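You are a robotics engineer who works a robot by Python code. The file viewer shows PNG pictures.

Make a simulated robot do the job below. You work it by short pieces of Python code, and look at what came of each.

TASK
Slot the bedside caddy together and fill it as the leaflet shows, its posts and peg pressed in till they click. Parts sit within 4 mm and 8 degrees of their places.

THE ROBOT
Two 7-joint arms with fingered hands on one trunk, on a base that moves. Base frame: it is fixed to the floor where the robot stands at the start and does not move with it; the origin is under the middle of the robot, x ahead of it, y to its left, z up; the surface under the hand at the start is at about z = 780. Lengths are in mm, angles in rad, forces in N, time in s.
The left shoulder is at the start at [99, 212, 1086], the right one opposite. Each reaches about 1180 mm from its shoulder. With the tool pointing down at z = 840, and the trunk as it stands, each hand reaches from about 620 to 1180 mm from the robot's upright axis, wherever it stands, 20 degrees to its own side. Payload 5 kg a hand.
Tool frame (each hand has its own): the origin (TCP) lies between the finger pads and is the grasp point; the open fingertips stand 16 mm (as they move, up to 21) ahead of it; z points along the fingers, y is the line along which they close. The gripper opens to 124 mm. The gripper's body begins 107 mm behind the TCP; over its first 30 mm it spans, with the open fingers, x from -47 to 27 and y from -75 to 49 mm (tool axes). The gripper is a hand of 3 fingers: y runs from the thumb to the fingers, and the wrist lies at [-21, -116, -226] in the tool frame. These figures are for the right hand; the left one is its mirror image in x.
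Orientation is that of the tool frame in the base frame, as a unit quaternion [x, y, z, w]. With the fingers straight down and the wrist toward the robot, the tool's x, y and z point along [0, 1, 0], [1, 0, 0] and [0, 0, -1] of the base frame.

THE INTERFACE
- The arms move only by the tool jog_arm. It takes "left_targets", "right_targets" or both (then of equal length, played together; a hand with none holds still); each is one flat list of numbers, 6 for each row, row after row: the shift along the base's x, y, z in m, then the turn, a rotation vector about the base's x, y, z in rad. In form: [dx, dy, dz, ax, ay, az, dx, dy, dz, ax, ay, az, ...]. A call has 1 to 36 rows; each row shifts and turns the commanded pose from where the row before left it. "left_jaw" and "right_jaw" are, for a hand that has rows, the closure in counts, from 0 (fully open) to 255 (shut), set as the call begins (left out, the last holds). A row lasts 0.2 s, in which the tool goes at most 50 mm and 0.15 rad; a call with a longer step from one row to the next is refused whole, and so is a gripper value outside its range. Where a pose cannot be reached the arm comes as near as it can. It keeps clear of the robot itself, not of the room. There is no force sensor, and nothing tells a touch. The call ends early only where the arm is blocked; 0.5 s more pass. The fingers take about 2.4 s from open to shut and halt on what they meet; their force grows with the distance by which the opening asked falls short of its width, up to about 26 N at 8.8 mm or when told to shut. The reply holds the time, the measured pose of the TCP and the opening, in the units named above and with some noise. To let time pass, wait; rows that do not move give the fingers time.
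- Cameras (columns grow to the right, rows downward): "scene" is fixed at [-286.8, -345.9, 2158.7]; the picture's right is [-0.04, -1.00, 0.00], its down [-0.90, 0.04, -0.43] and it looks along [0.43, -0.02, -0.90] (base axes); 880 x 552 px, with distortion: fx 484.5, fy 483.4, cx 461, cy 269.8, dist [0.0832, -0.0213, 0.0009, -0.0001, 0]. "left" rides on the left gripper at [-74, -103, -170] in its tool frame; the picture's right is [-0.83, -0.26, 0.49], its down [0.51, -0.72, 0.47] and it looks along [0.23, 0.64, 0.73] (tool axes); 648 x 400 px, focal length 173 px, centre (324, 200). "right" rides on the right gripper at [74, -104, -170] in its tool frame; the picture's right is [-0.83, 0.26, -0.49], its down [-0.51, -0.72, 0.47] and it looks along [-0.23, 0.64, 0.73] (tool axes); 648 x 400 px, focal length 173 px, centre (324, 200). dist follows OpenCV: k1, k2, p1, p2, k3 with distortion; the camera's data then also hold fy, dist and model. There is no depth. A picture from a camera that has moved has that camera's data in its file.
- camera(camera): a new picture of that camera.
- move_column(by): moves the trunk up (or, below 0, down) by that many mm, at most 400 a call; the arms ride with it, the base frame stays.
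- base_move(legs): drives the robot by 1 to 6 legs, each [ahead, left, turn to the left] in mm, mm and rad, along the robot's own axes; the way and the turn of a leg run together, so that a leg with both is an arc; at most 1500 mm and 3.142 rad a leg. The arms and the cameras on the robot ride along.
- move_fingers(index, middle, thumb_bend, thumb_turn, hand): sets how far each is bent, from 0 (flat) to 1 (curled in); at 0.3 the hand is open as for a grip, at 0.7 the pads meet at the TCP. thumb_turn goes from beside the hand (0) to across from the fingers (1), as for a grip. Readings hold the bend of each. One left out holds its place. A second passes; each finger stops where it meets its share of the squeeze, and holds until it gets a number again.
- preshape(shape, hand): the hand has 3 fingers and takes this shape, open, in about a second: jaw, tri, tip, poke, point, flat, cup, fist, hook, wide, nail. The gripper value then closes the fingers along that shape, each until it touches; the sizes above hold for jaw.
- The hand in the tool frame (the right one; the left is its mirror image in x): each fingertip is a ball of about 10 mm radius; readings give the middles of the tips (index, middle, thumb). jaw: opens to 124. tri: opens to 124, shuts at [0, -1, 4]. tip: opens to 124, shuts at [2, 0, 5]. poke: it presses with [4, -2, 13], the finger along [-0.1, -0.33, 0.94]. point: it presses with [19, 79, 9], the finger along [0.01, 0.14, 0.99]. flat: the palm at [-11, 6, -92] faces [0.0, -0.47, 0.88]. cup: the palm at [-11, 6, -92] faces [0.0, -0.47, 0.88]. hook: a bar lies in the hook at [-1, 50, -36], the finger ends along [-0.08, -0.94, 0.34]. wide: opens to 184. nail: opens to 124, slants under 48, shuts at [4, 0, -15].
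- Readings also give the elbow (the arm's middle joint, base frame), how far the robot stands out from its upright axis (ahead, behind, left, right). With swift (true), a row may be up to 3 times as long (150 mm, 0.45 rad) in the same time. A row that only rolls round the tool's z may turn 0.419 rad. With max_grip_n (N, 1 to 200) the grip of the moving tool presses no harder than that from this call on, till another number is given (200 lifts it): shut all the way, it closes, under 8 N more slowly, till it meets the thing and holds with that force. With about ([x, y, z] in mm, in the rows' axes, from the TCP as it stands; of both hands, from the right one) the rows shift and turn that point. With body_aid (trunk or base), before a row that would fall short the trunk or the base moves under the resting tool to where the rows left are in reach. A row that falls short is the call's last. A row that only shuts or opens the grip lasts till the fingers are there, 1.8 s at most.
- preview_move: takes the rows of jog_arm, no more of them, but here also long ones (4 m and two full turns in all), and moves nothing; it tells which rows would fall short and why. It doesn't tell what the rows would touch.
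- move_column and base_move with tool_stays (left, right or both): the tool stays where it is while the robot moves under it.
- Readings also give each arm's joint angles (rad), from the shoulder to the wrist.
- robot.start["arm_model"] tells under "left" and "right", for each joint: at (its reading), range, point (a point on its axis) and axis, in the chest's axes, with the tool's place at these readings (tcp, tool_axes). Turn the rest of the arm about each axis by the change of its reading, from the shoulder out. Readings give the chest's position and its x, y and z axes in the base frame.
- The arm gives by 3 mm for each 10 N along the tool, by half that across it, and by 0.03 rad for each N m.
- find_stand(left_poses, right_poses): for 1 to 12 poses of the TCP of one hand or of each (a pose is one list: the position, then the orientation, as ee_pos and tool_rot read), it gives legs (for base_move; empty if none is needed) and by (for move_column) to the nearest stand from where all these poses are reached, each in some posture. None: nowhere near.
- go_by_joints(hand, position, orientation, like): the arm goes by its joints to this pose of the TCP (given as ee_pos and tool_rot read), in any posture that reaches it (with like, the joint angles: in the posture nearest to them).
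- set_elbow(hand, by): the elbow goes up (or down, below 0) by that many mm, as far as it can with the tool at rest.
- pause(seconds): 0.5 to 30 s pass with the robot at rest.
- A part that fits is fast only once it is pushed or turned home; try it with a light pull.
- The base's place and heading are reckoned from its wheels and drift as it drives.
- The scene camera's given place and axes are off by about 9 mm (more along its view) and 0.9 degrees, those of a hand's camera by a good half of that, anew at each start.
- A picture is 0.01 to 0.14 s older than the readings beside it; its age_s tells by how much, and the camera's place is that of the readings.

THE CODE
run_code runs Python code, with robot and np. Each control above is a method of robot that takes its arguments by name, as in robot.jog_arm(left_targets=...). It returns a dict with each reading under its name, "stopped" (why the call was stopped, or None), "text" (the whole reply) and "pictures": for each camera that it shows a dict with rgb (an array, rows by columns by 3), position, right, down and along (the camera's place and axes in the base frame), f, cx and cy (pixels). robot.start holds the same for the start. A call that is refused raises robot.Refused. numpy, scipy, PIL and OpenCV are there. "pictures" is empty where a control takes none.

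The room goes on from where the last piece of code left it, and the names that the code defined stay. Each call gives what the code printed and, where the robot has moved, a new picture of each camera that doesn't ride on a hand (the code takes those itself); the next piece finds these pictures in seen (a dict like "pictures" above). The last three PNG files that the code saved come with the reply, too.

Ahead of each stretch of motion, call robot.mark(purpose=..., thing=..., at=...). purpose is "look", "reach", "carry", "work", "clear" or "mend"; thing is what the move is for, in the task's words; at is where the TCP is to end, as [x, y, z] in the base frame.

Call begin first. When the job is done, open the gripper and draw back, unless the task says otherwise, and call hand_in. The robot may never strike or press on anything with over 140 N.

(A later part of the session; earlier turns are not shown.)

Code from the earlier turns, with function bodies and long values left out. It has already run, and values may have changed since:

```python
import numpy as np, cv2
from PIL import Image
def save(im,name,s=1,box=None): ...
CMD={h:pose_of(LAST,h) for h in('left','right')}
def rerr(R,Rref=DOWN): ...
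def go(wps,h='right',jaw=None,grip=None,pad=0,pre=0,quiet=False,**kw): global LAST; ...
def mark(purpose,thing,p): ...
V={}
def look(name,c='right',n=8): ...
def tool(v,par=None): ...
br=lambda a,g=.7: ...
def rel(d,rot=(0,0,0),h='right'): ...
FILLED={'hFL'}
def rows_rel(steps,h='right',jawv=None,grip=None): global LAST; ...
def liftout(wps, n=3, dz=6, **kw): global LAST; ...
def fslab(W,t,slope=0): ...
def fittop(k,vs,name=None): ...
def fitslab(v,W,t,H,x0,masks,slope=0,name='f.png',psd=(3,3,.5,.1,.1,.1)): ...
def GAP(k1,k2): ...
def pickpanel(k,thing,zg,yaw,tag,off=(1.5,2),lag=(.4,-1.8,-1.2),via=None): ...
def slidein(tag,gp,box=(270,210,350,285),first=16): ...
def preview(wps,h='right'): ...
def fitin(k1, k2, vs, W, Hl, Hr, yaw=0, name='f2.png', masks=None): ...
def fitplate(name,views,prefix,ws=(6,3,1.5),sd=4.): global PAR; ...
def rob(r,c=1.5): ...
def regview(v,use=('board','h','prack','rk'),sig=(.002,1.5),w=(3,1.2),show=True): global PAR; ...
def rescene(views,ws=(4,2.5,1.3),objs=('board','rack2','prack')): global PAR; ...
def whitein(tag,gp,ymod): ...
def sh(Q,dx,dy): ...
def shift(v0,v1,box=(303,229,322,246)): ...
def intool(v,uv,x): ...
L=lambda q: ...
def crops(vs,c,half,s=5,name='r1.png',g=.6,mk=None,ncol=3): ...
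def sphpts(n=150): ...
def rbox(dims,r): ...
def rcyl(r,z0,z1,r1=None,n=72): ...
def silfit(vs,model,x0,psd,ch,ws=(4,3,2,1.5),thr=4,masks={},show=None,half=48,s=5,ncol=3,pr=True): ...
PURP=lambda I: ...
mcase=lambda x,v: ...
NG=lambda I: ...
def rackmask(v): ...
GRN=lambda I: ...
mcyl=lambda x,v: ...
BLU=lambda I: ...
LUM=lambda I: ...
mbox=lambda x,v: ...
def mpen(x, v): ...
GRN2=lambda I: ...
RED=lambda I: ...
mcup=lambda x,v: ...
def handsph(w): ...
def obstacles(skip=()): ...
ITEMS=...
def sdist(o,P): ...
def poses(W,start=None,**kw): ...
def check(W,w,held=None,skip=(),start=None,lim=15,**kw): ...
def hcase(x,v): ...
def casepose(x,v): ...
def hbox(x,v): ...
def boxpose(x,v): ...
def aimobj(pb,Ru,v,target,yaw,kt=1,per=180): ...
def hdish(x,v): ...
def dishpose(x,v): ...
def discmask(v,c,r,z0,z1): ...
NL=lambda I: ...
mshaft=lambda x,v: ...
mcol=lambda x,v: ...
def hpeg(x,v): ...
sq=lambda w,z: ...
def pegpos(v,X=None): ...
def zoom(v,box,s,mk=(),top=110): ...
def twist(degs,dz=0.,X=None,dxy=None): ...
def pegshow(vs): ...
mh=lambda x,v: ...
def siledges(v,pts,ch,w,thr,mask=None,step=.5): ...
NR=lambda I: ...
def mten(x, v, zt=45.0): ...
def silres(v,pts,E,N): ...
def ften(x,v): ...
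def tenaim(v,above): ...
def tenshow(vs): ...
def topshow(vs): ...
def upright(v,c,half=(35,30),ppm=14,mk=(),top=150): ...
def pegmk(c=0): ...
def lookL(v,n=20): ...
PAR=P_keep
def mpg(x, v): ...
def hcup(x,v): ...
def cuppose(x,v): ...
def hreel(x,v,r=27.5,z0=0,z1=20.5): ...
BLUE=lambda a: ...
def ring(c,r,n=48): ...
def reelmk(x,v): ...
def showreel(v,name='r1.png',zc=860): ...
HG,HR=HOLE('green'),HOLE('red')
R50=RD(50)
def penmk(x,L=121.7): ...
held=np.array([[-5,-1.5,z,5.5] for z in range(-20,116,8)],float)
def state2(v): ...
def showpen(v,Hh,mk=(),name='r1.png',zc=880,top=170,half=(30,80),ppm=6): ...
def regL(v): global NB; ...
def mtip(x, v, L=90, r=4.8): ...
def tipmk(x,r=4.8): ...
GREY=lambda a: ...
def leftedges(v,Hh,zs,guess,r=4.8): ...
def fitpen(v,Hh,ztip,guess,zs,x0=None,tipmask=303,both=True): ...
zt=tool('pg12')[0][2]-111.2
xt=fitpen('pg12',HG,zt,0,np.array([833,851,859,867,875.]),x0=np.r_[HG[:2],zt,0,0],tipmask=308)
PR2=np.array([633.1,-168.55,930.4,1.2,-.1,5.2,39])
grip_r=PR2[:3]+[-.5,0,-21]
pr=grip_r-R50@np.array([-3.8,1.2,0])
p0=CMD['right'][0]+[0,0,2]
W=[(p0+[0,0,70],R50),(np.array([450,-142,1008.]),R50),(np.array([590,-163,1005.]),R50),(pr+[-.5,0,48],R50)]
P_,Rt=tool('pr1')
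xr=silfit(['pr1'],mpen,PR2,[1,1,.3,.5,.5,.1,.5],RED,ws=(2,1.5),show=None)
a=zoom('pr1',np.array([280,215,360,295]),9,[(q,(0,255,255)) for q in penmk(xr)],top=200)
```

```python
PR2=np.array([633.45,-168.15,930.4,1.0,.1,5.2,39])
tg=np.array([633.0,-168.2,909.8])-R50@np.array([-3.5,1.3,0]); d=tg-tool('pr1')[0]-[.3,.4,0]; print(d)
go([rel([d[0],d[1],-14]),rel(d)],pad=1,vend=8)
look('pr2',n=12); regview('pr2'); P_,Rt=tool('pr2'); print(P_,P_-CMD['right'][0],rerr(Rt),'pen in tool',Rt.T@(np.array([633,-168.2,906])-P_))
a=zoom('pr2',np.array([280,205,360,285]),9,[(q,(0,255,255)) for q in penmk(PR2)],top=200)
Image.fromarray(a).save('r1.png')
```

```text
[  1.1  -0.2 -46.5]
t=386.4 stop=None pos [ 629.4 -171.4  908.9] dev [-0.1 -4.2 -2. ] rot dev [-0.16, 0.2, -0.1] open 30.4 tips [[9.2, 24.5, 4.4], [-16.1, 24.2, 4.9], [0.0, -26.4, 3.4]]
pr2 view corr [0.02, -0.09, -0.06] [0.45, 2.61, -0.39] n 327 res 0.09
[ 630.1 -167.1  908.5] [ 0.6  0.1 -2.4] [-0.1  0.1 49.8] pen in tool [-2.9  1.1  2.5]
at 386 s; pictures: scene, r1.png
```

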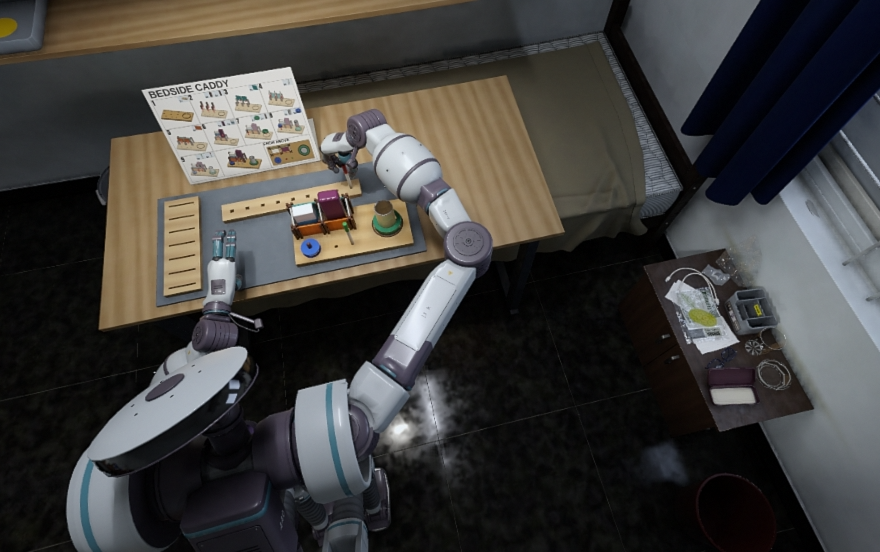

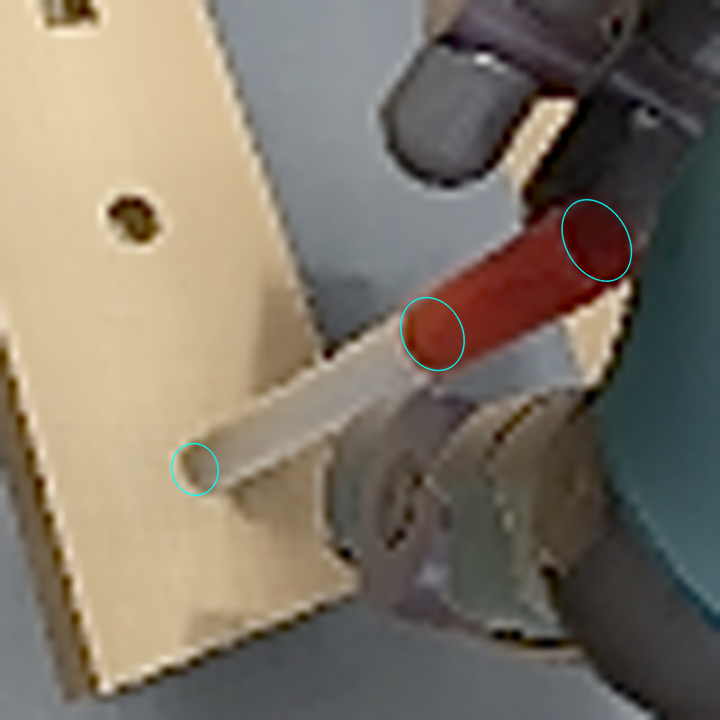

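```python
rows_rel([[0,0,0]],jawv=255,grip=6)
look('pr3',n=12); regview('pr3'); P_,Rt=tool('pr3'); print(P_,P_-CMD['right'][0],rerr(Rt))
a=zoom('pr3',np.array([280,205,360,285]),9,[(q,(0,255,255)) for q in penmk(PR2)],top=200)
Image.fromarray(a).save('r1.png')
ph=np.r_[HR[:2],947]-R50@np.array([-4.5,0.5,0])-[1,.7,0]
p0=CMD['right'][0]+[0,0,22.5]
W=[(p0+[-6,2,120],R50),(np.array([585,-152,1108.]),R50),(np.array([455,-100,1108.]),R50),(np.r_[ph[:2],1055],R50),(ph,R50)]
check(W,6,held=held,skip=('red',),lim=35,blend=45,start=(p0,R50)); preview(W)
```

```text
t=388.1 stop=None pos [ 628.8 -170.2  908.7] dev [-0.7 -2.9 -2.2] rot dev [-0.16, 0.2, -0.1] open 4.5 tips [[8.4, 6.2, 4.0], [-14.6, 9.3, 5.3], [1.4, -14.0, 3.8]]
pr3 view corr [0.03, -0.11, -0.05] [0.39, 2.64, -0.41] n 326 res 0.12
[ 629.9 -167.   909.1] [ 0.5  0.3 -1.8] [-0.1  0.1 49.9]
15 rows {('hand', 'case'): (26.3, 14.8, 8), ('hand', 'green'): (28.0, 14.8, 12), ('held', 'rack'): (13.6, 0.0, 16), ('held', 'mat'): (32.0, 0.0, 16), ('held', 'case'): (30.5, 8.2, 16), ('held', 'board'): (20.0, 14.8, 16)}
every row is in reach
right fingertips at the last pose, as now bent (base frame): [[426.0, 4.0, 941.0], [449.0, -4.0, 940.0], [423.0, -17.0, 942.0]]
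at 388 s; pictures: scene, r1.png
```

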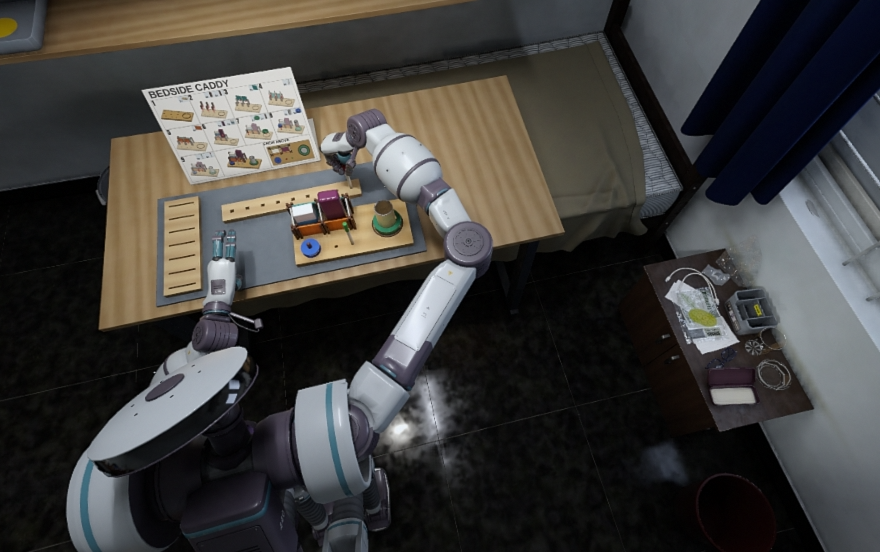

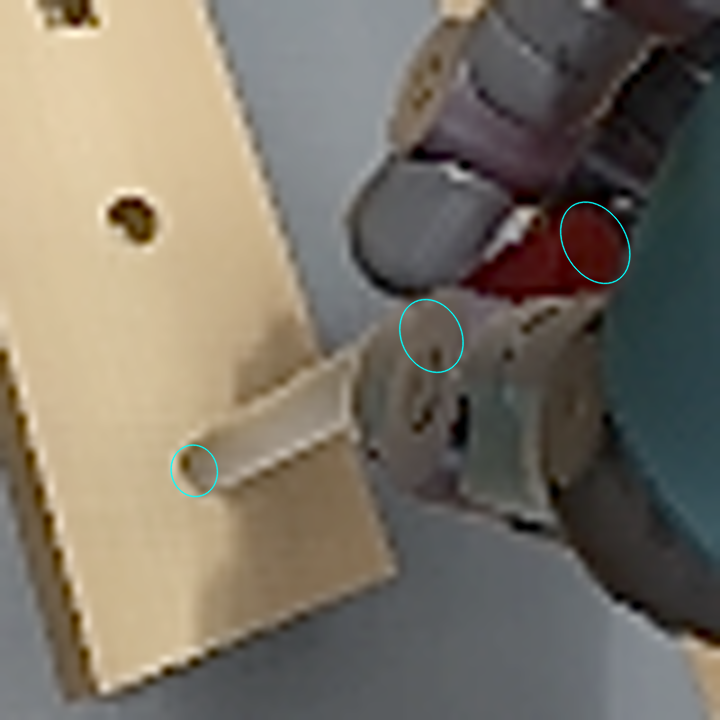

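```python
mark('carry','red pen',np.r_[HR[:2],911]-R50@np.array([-4.5,.5,0]))
liftout(W,n=4,dz=6,blend=45,vmax=36,acc=14)
state2('pr4'); regL('Lpr4')
showpen('pr4',HR,zc=890)
```

```text
t=392.8 stop=None pos [421.3 -93.8 945.8] dev [ 0.  -5.4 -1.2] rot dev [-0.16, 0.2, -0.1] open 1.9 tips [[8.3, 5.2, 4.3], [-15.7, 8.6, 5.6], [-0.1, -14.3, 3.0]]
pr4 tool [422.42, -90.46, 945.21] lag [1.16, -2.1, -1.79] rot [-0.1  0.1 49.8]
Lpr4 view corr [-0.07, 0.11, -0.01] [1.12, 3.15, 2.7] n 75 res 0.1
at 393 s; pictures: scene, r1.png
```

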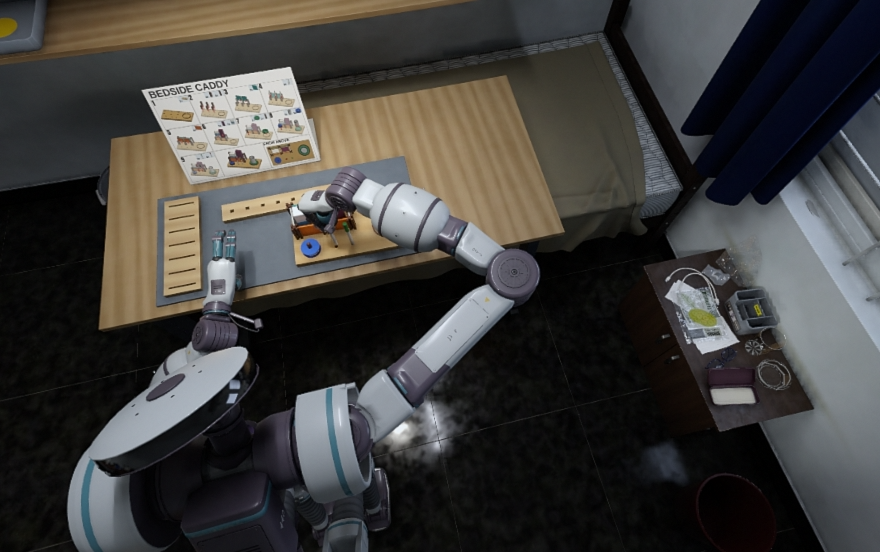

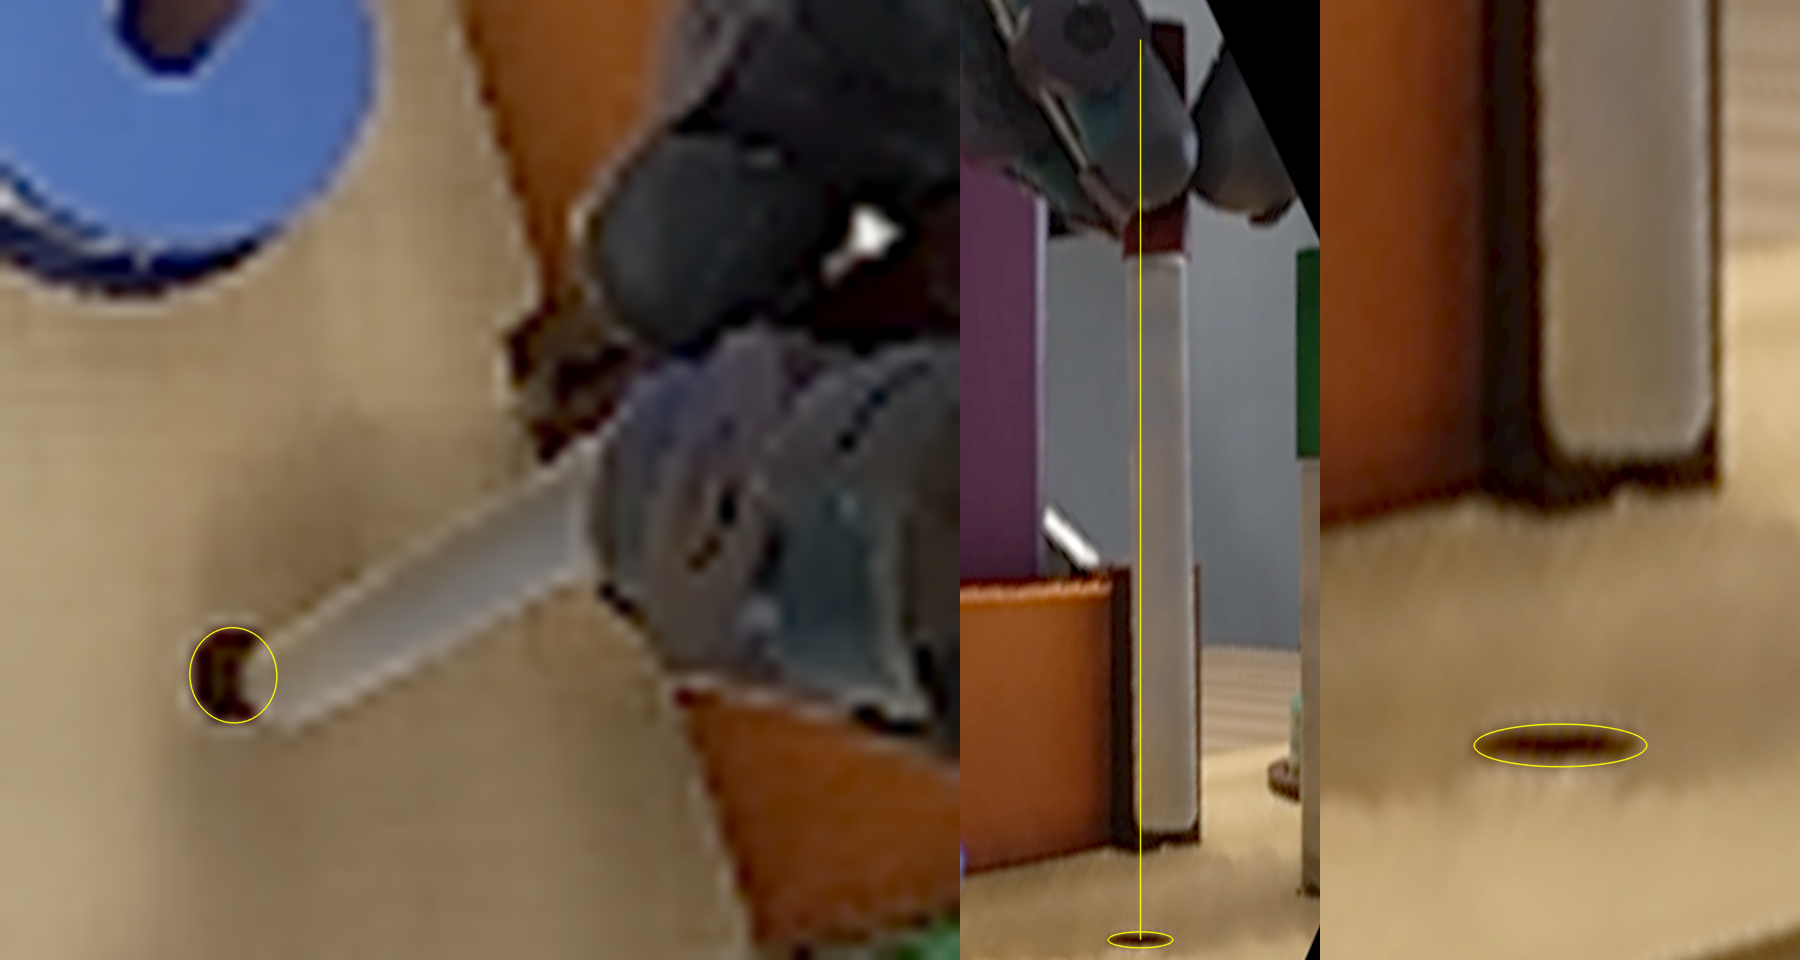

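```python
xt=fitpen('pr4',HR,832.5,3.7,np.array([837,843,849,855,861,867,885,895,905,915.]),x0=np.r_[HR[:2]+[-2,-3],832.5,0,0],tipmask=301)
showpen('pr4',HR,tipmk(xt),zc=890)
```

```text
[[837.0, -1.0, 10.1], [843.0, -0.9, 10.1], [849.0, -1.1, 10.1], [855.0, -1.2, 10.1], [861.0, -1.2, 9.0], [867.0, -1.4, 8.9], [885.0, -1.7, 8.6], [895.0, -1.9, 8.4], [905.0, -2.1, 7.0], [915.0, -2.4, 7.0]]
left offset at tip 4.91 lean -1.76 deg width 10.3
pen [423.67, -94.87, 832.5, 1.74, 0.68] tip-hole [-2.35, -4.7, 19.04] at grip in tool [-5.52, 0.58, 3.0] tip in tool [-3.74, -2.32, 112.72] 73
at 393 s; pictures: r1.png
```

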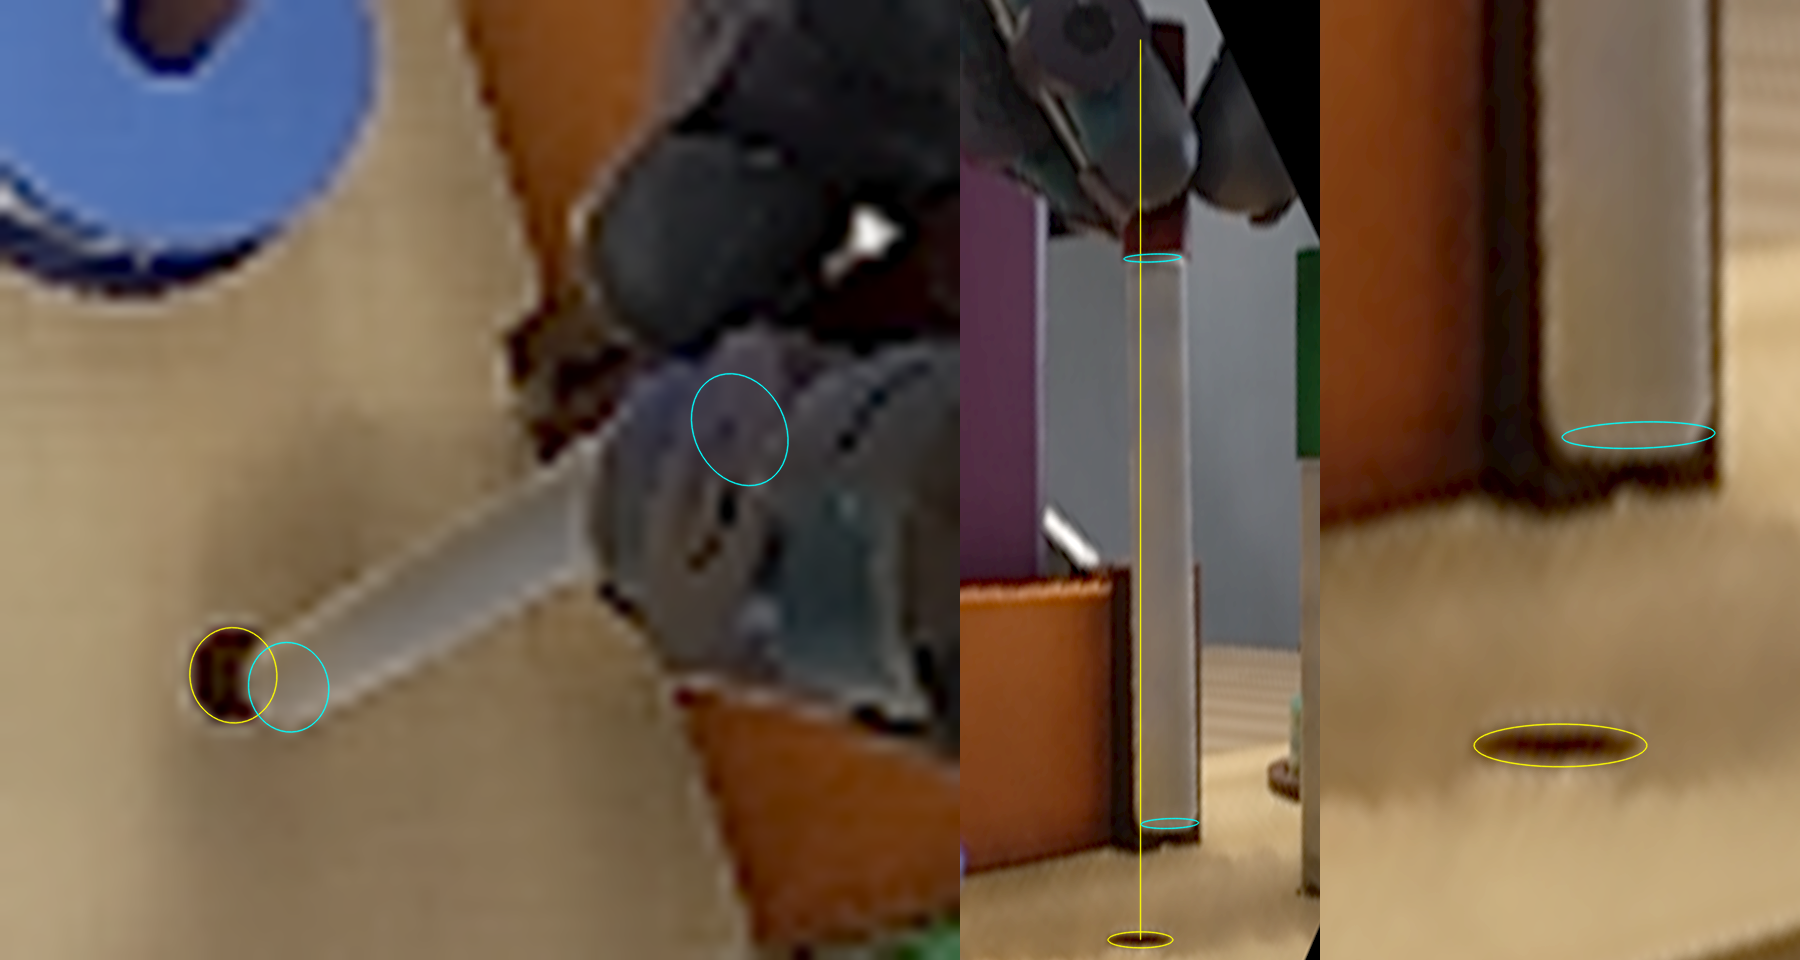

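```python
go([rel([1.6,4.2,-9]),rel([1.6,4.2,-16.3])],pad=1,vend=5)
state2('pr5'); regL('Lpr5')
def fitpen2(v,Hh,L,guess,zs,tipmask=303,lean=(1,0)):
    zt=tool(v)[0][2]-L
    return fitpen(v,Hh,zt,guess,np.array(zs,float),x0=np.r_[Hh[:2],zt,lean],tipmask=tipmask)
xt=fitpen2('pr5',HR,112.7,-.3,[821,825,837,845,853,861,869,885,895])
showpen('pr5',HR,tipmk(xt),zc=880)
```

```text
t=393.6 stop=None pos [423.4 -87.5 929.4] dev [ 0.5 -3.3 -1.3] rot dev [-0.16, 0.2, -0.1] open 1.9 tips [[8.3, 5.2, 4.3], [-15.7, 8.6, 5.6], [-0.1, -14.3, 3.0]]
pr5 tool [424.79, -85.51, 929.02] lag [1.93, -1.35, -1.68] rot [-0.   0.1 49.8]
Lpr5 view corr [-0.06, 0.12, -0.04] [1.25, 3.16, 2.77] n 76 res 0.12
[[821.0, -5.7, 3.5], [825.0, -5.6, 3.4], [837.0, -6.5, 4.0], [845.0, -6.6, 3.8], [853.0, -6.6, 3.7], [861.0, -6.6, 3.5], [869.0, -6.6, 3.4], [885.0, -6.5, 3.0], [895.0, -6.5, 3.0]]
left offset at tip -1.07 lean -0.55 deg width 10.0
pen [426.73, -89.36, 816.32, 0.34, 0.48] tip-hole [0.71, 0.81, 2.86] at grip in tool [-3.88, -0.55, 3.0] tip in tool [-4.02, -1.46, 112.7] 60
at 394 s; pictures: scene, r1.png
```

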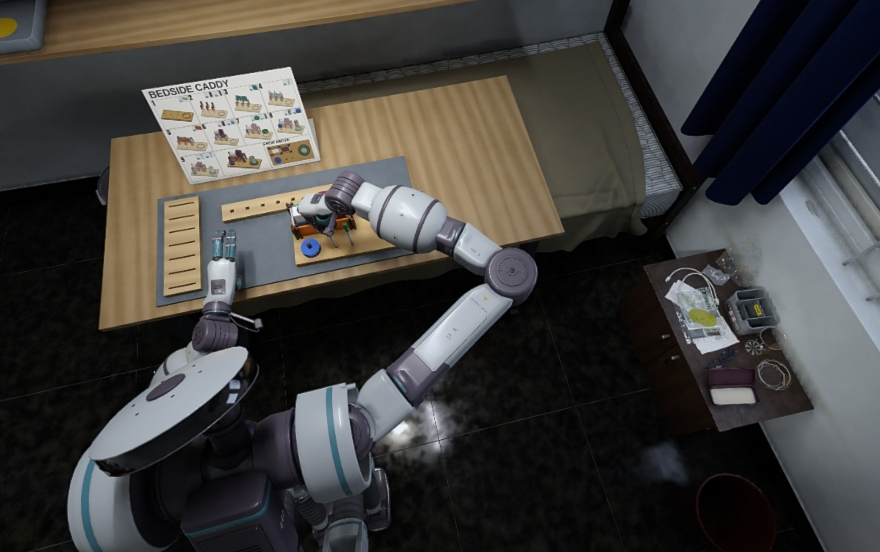

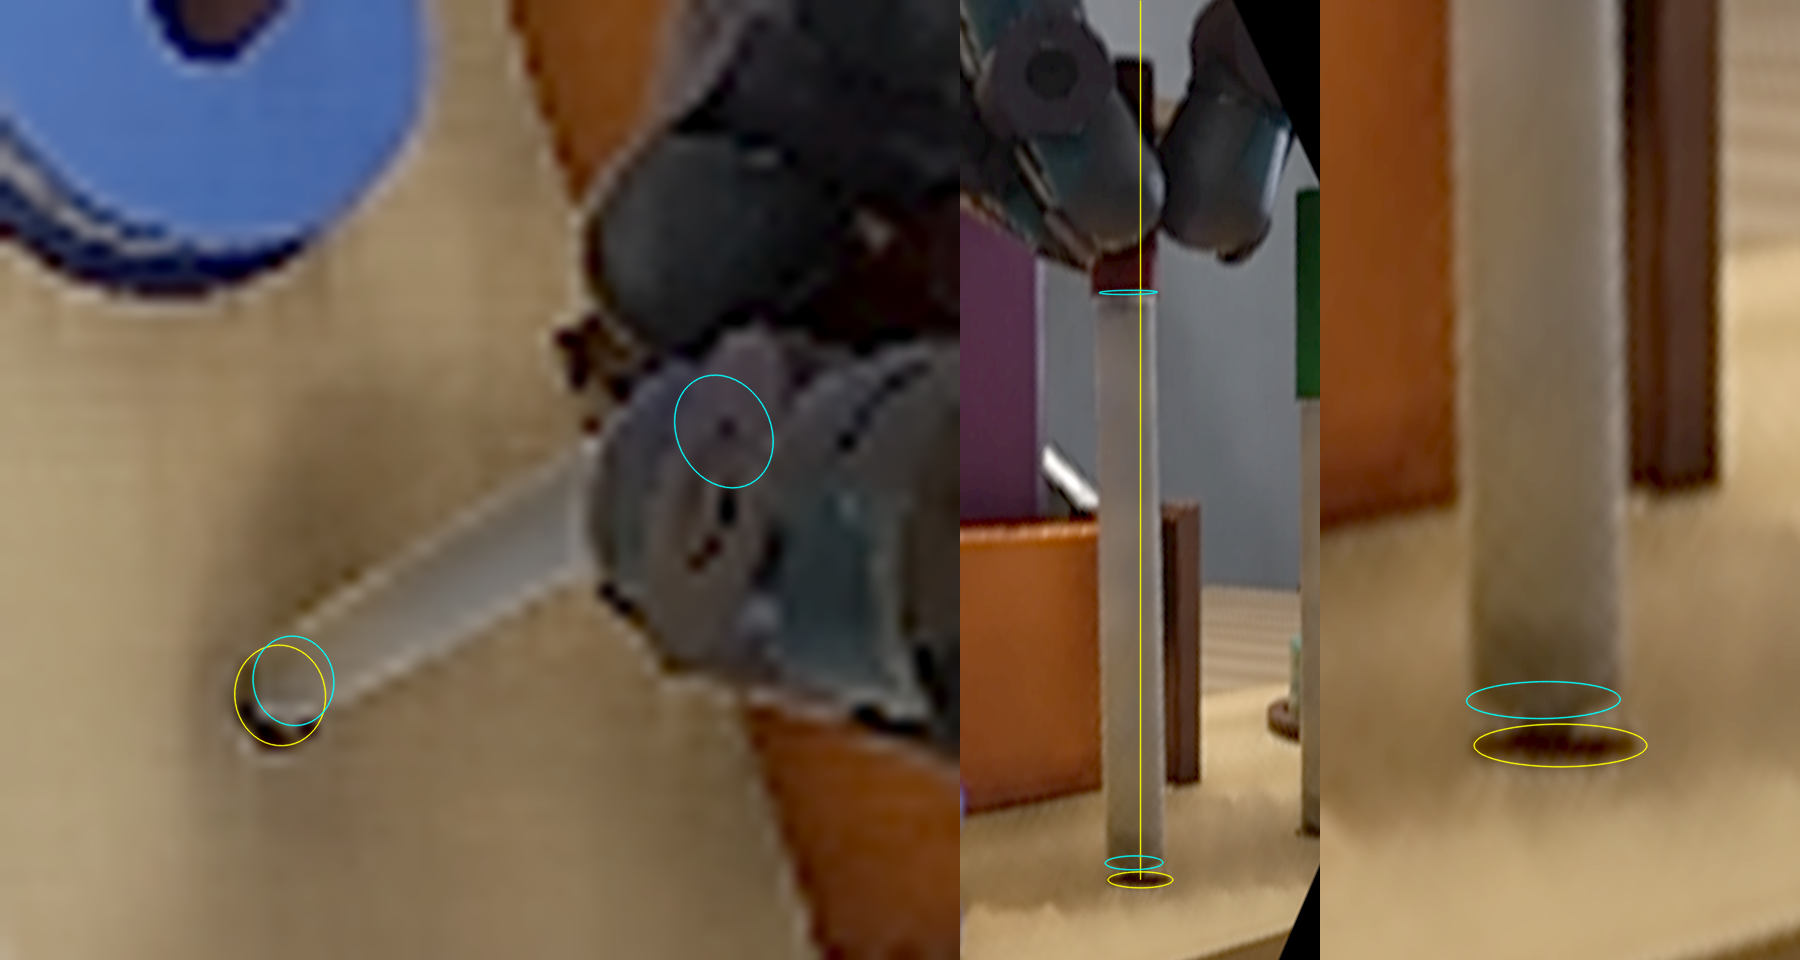

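```python
rows_rel([[-.4,-.4,-.9],[-.2,-.2,-1.0]])
state2('pr6'); regL('Lpr6')
xt=fitpen2('pr6',HR,112.9,-.5,[819,823,837,845,853,861,869,885,895])
showpen('pr6',HR,tipmk(xt),zc=880)
```

```text
t=394.5 stop=None pos [422.  -87.4 926.4] dev [-0.3 -2.6 -2.4] rot dev [-0.16, 0.2, -0.1] open 1.9 tips [[8.3, 5.2, 4.3], [-15.7, 8.6, 5.6], [-0.1, -14.3, 3.0]]
pr6 tool [423.98, -85.33, 926.23] lag [1.72, -0.57, -2.57] rot [-0.1  0.1 49.8]
Lpr6 view corr [-0.07, 0.12, -0.05] [1.63, 2.79, 2.57] n 77 res 0.14
[[819.0, -5.0, 4.2], [823.0, -5.2, 4.0], [837.0, -6.0, 4.6], [845.0, -6.1, 4.4], [853.0, -6.2, 4.3], [861.0, -6.3, 4.2], [869.0, -6.4, 4.0], [885.0, -6.7, 3.6], [895.0, -6.8, 3.4]]
left offset at tip -0.34 lean -0.93 deg width 10.4
pen [426.09, -89.73, 813.33, 0.43, 0.94] tip-hole [0.06, 0.44, -0.13] at grip in tool [-3.91, -0.09, 3.0] tip in tool [-4.31, -1.66, 112.91] 62
at 394 s; pictures: scene, r1.png
```

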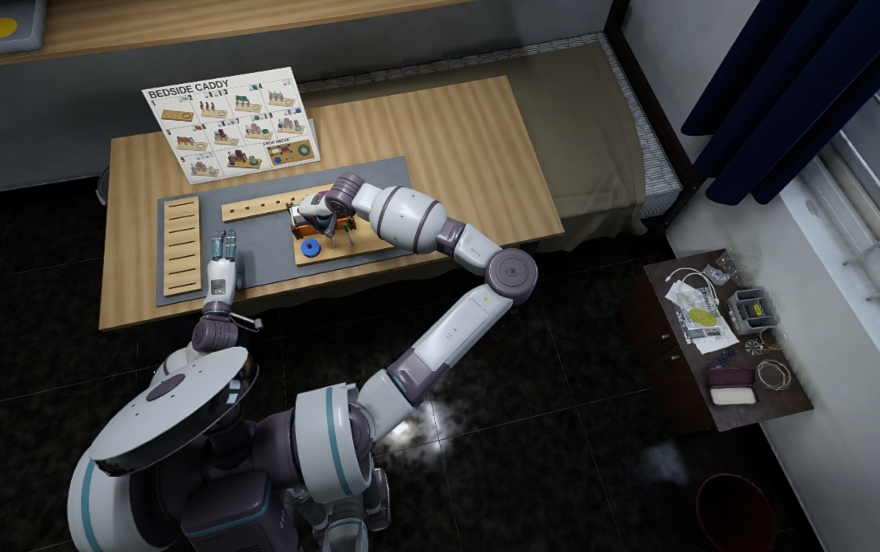

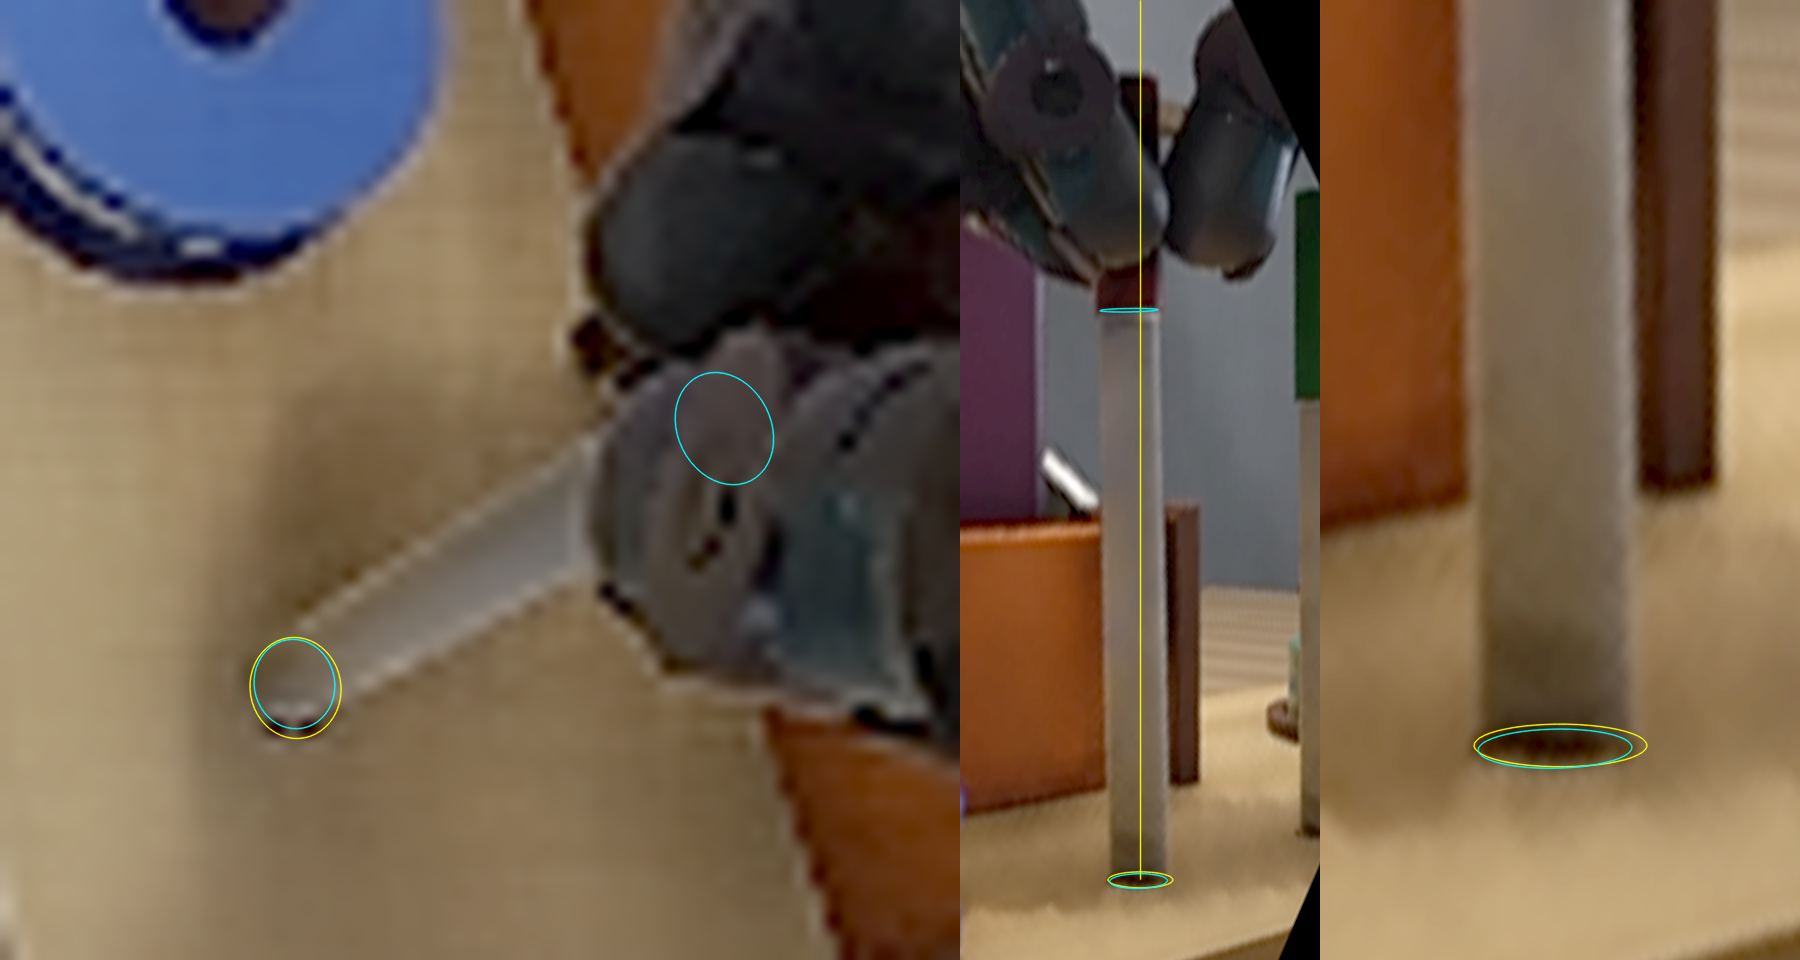

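```python
rows_rel([[0,-.2,-.8],[0,0,-1.2],[0,0,-2]])
state2('pr7'); regL('Lpr7')
xt=fitpen2('pr7',HR,112.9,-.5,[819,823,837,845,853,861,869,885,895],tipmask=305)
showpen('pr7',HR,tipmk(xt),zc=880)
```

```text
t=395.3 stop=None pos [420.2 -87.8 923.2] dev [-2.  -2.9 -1.6] rot dev [-0.16, 0.2, -0.1] open 1.9 tips [[8.3, 5.2, 4.3], [-15.7, 8.6, 5.6], [-0.1, -14.3, 3.0]]
pr7 tool [422.61, -85.24, 923.13] lag [0.35, -0.28, -1.67] rot [-0.   0.2 49.8]
Lpr7 view corr [-0.02, -0.01, 0.05] [1.4, 2.56, 2.17] n 74 res 0.1
[[819.0, -5.6, 3.8], [823.0, -5.6, 3.7], [837.0, -6.2, 4.2], [845.0, -6.4, 4.1], [853.0, -6.3, 4.1], [861.0, -6.4, 4.0], [869.0, -6.4, 4.0], [885.0, -6.6, 3.7], [895.0, -6.8, 3.6]]
left offset at tip -0.80 lean -0.49 deg width 10.4
pen [426.93, -89.98, 810.23, -0.4, 1.17] tip-hole [0.91, 0.19, -3.24] at grip in tool [-4.33, 0.39, 3.0] tip in tool [-6.44, -0.54, 112.9] 55
at 395 s; pictures: scene, r1.png
```

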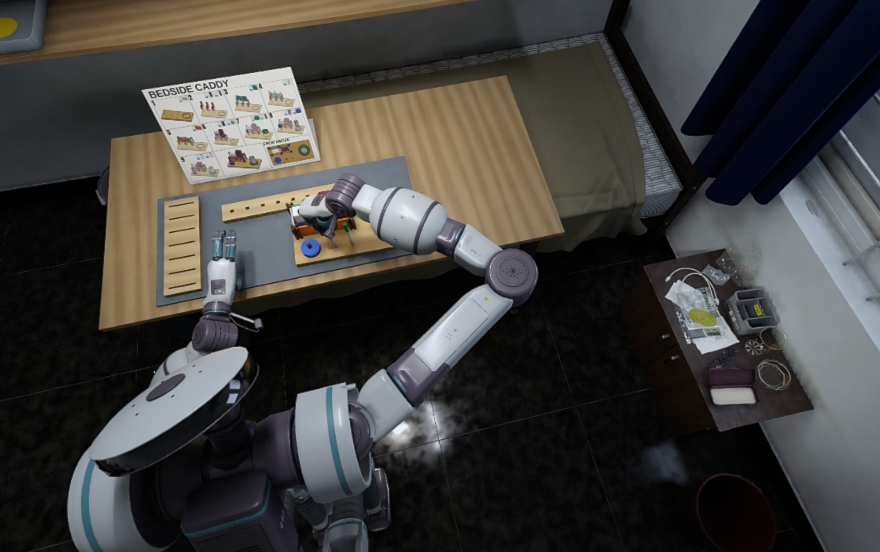

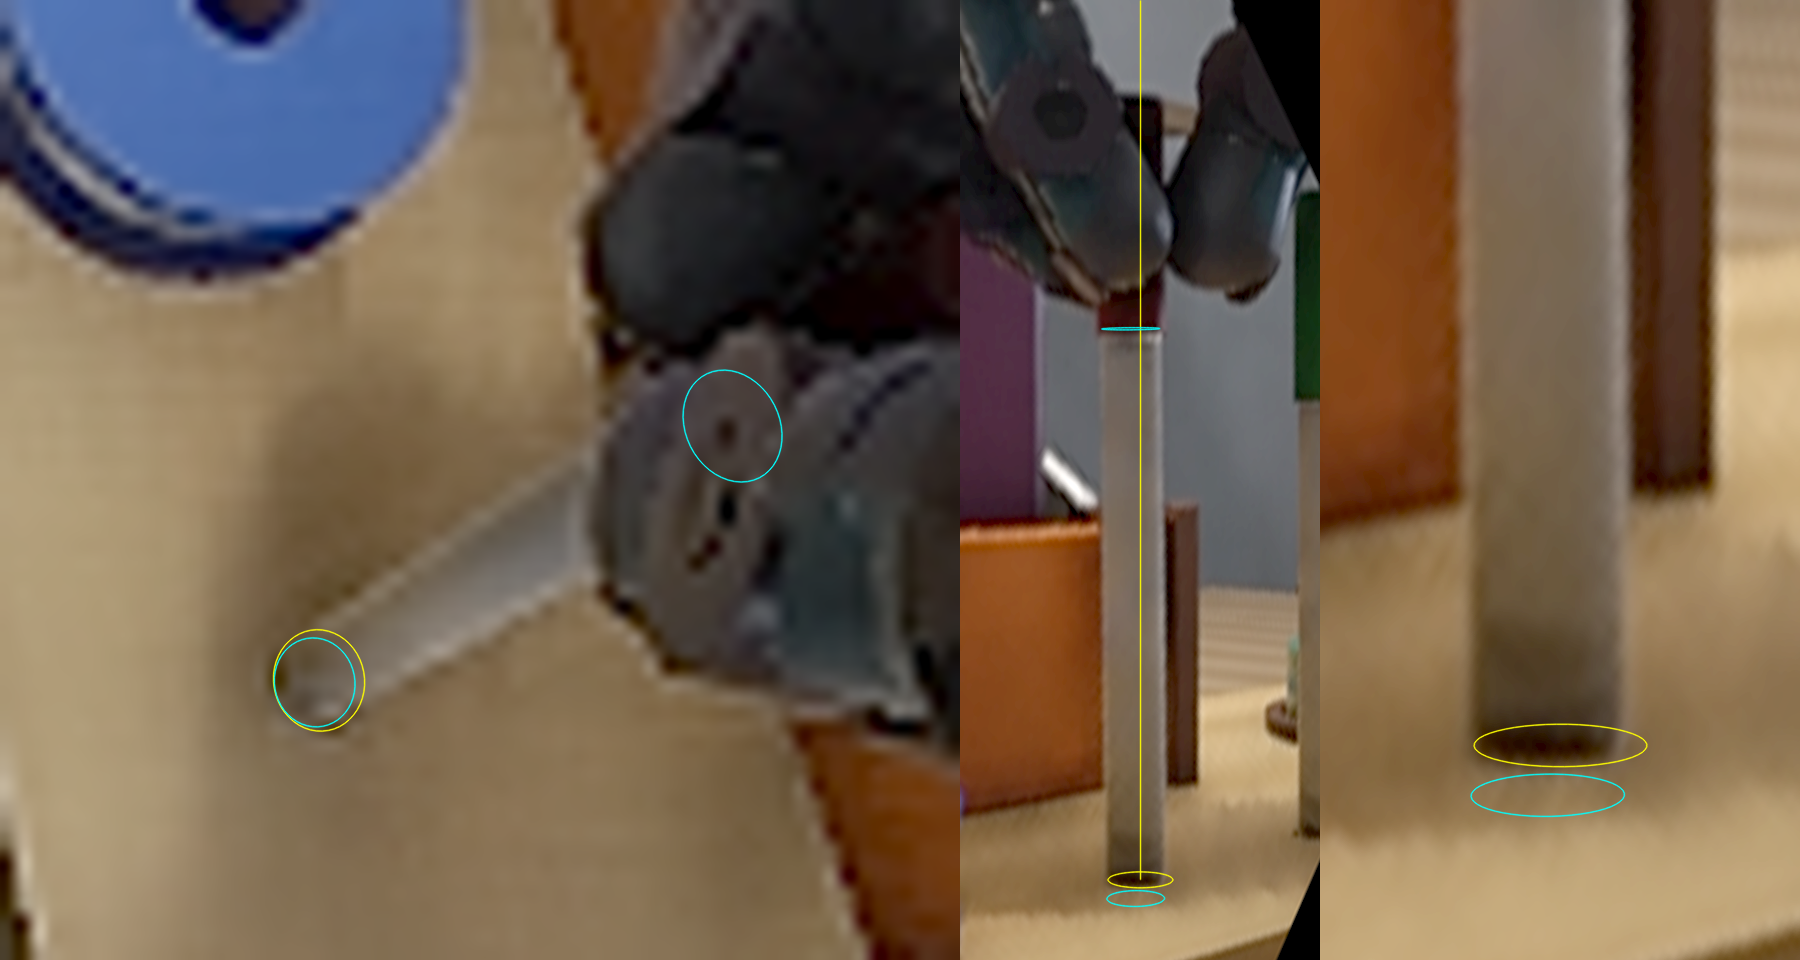

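```python
rows_rel([[0,-.5,-2.5],[0,-.7,-4],[-.2,-.6,-3.3],[0,-.3,-1.7]])
FILLED.add('red')
state2('pr8'); PAR['n_Lpr8']=PAR['n_Lpr6'].copy()
xt=fitpen2('pr8',HR,113.1,0,[819,823,837,845,853,861,869,885],tipmask=308,lean=(0,0))
showpen('pr8',HR,tipmk(xt),zc=880)
```

```text
t=396.6 stop=None pos [422.6 -89.7 912.3] dev [ 0.6 -2.6 -1. ] rot dev [-0.16, 0.2, -0.1] open 2.4 tips [[8.3, 5.2, 4.3], [-15.7, 8.6, 5.6], [-0.1, -14.3, 3.0]]
pr8 tool [422.97, -88.32, 912.3] lag [0.92, -1.26, -1.0] rot [-0.1  0.1 49.8]
[[819.0, -4.4, 4.9], [823.0, -4.3, 4.9], [837.0, -4.8, 5.5], [845.0, -4.8, 5.5], [853.0, -4.8, 5.4], [861.0, -4.9, 5.4], [869.0, -4.9, 5.4], [885.0, -4.3, 5.2]]
left offset at tip 0.25 lean 0.07 deg width 10.25
pen [426.9, -91.5, 799.2, -0.11, 0.03] tip-hole [0.87, -1.33, -14.27] at grip in tool [-4.86, 0.01, 3.0] tip in tool [-5.0, 0.3, 113.1] 39
at 397 s; pictures: scene, r1.png
```

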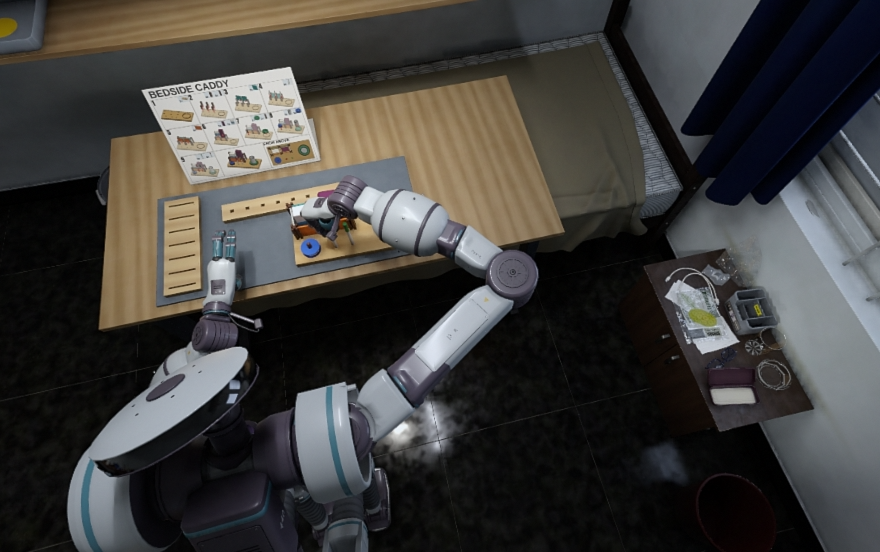

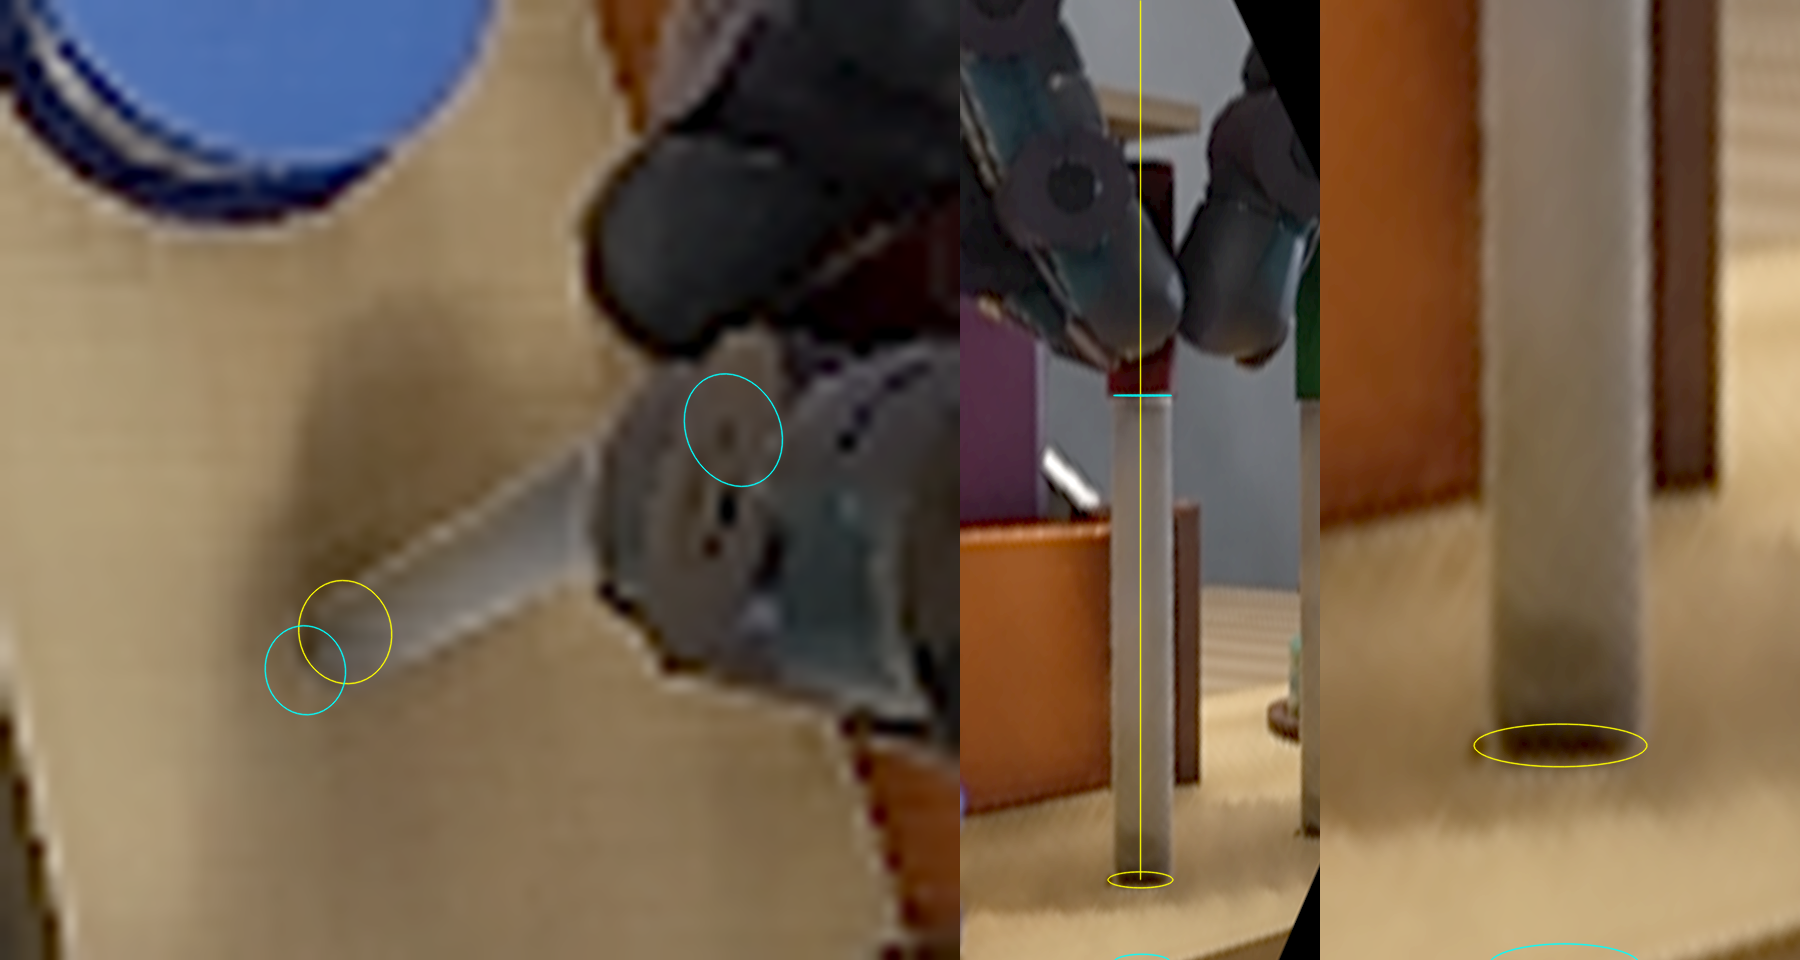

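```python
ITEMS['red']=('cyl',HR[:2],5.5,813,934)
p0=CMD['right'][0]+[0,0,.5]
W=[(p0+[0,0,75],R50),(np.array([385,-125,1040.]),R50)]
check(W,28,start=(p0,R50),lim=25)
mark('clear','red pen',W[-1][0]); rows_rel([[0,0,.5],[0,0,0],[0,0,0]],jawv=198)
state2('pr9'); PAR['n_Lpr9']=PAR['n_Lpr6'].copy(); showpen('pr9',HR,[ring(HR+[0,0,z],5.2) for z in(80.5,119.5)],zc=880)
```

```text
6 rows {('hand', 'green'): (17.9, 0.0, 13), ('hand', 'red'): (8.2, 1.2, 12), ('hand', 'case'): (16.6, 0.0, 9)}
t=398.3 stop=None pos [422.5 -89.7 911.9] dev [ 0.4 -2.7 -1.9] rot dev [-0.16, 0.2, -0.1] open 29.8 tips [[7.4, 23.3, 5.3], [-15.5, 23.4, 5.2], [-0.1, -25.3, 2.8]]
pr9 tool [422.85, -88.33, 911.84] lag [0.8, -1.27, -1.96] rot [-0.   0.1 49.8]
at 399 s; pictures: scene, r1.png
```

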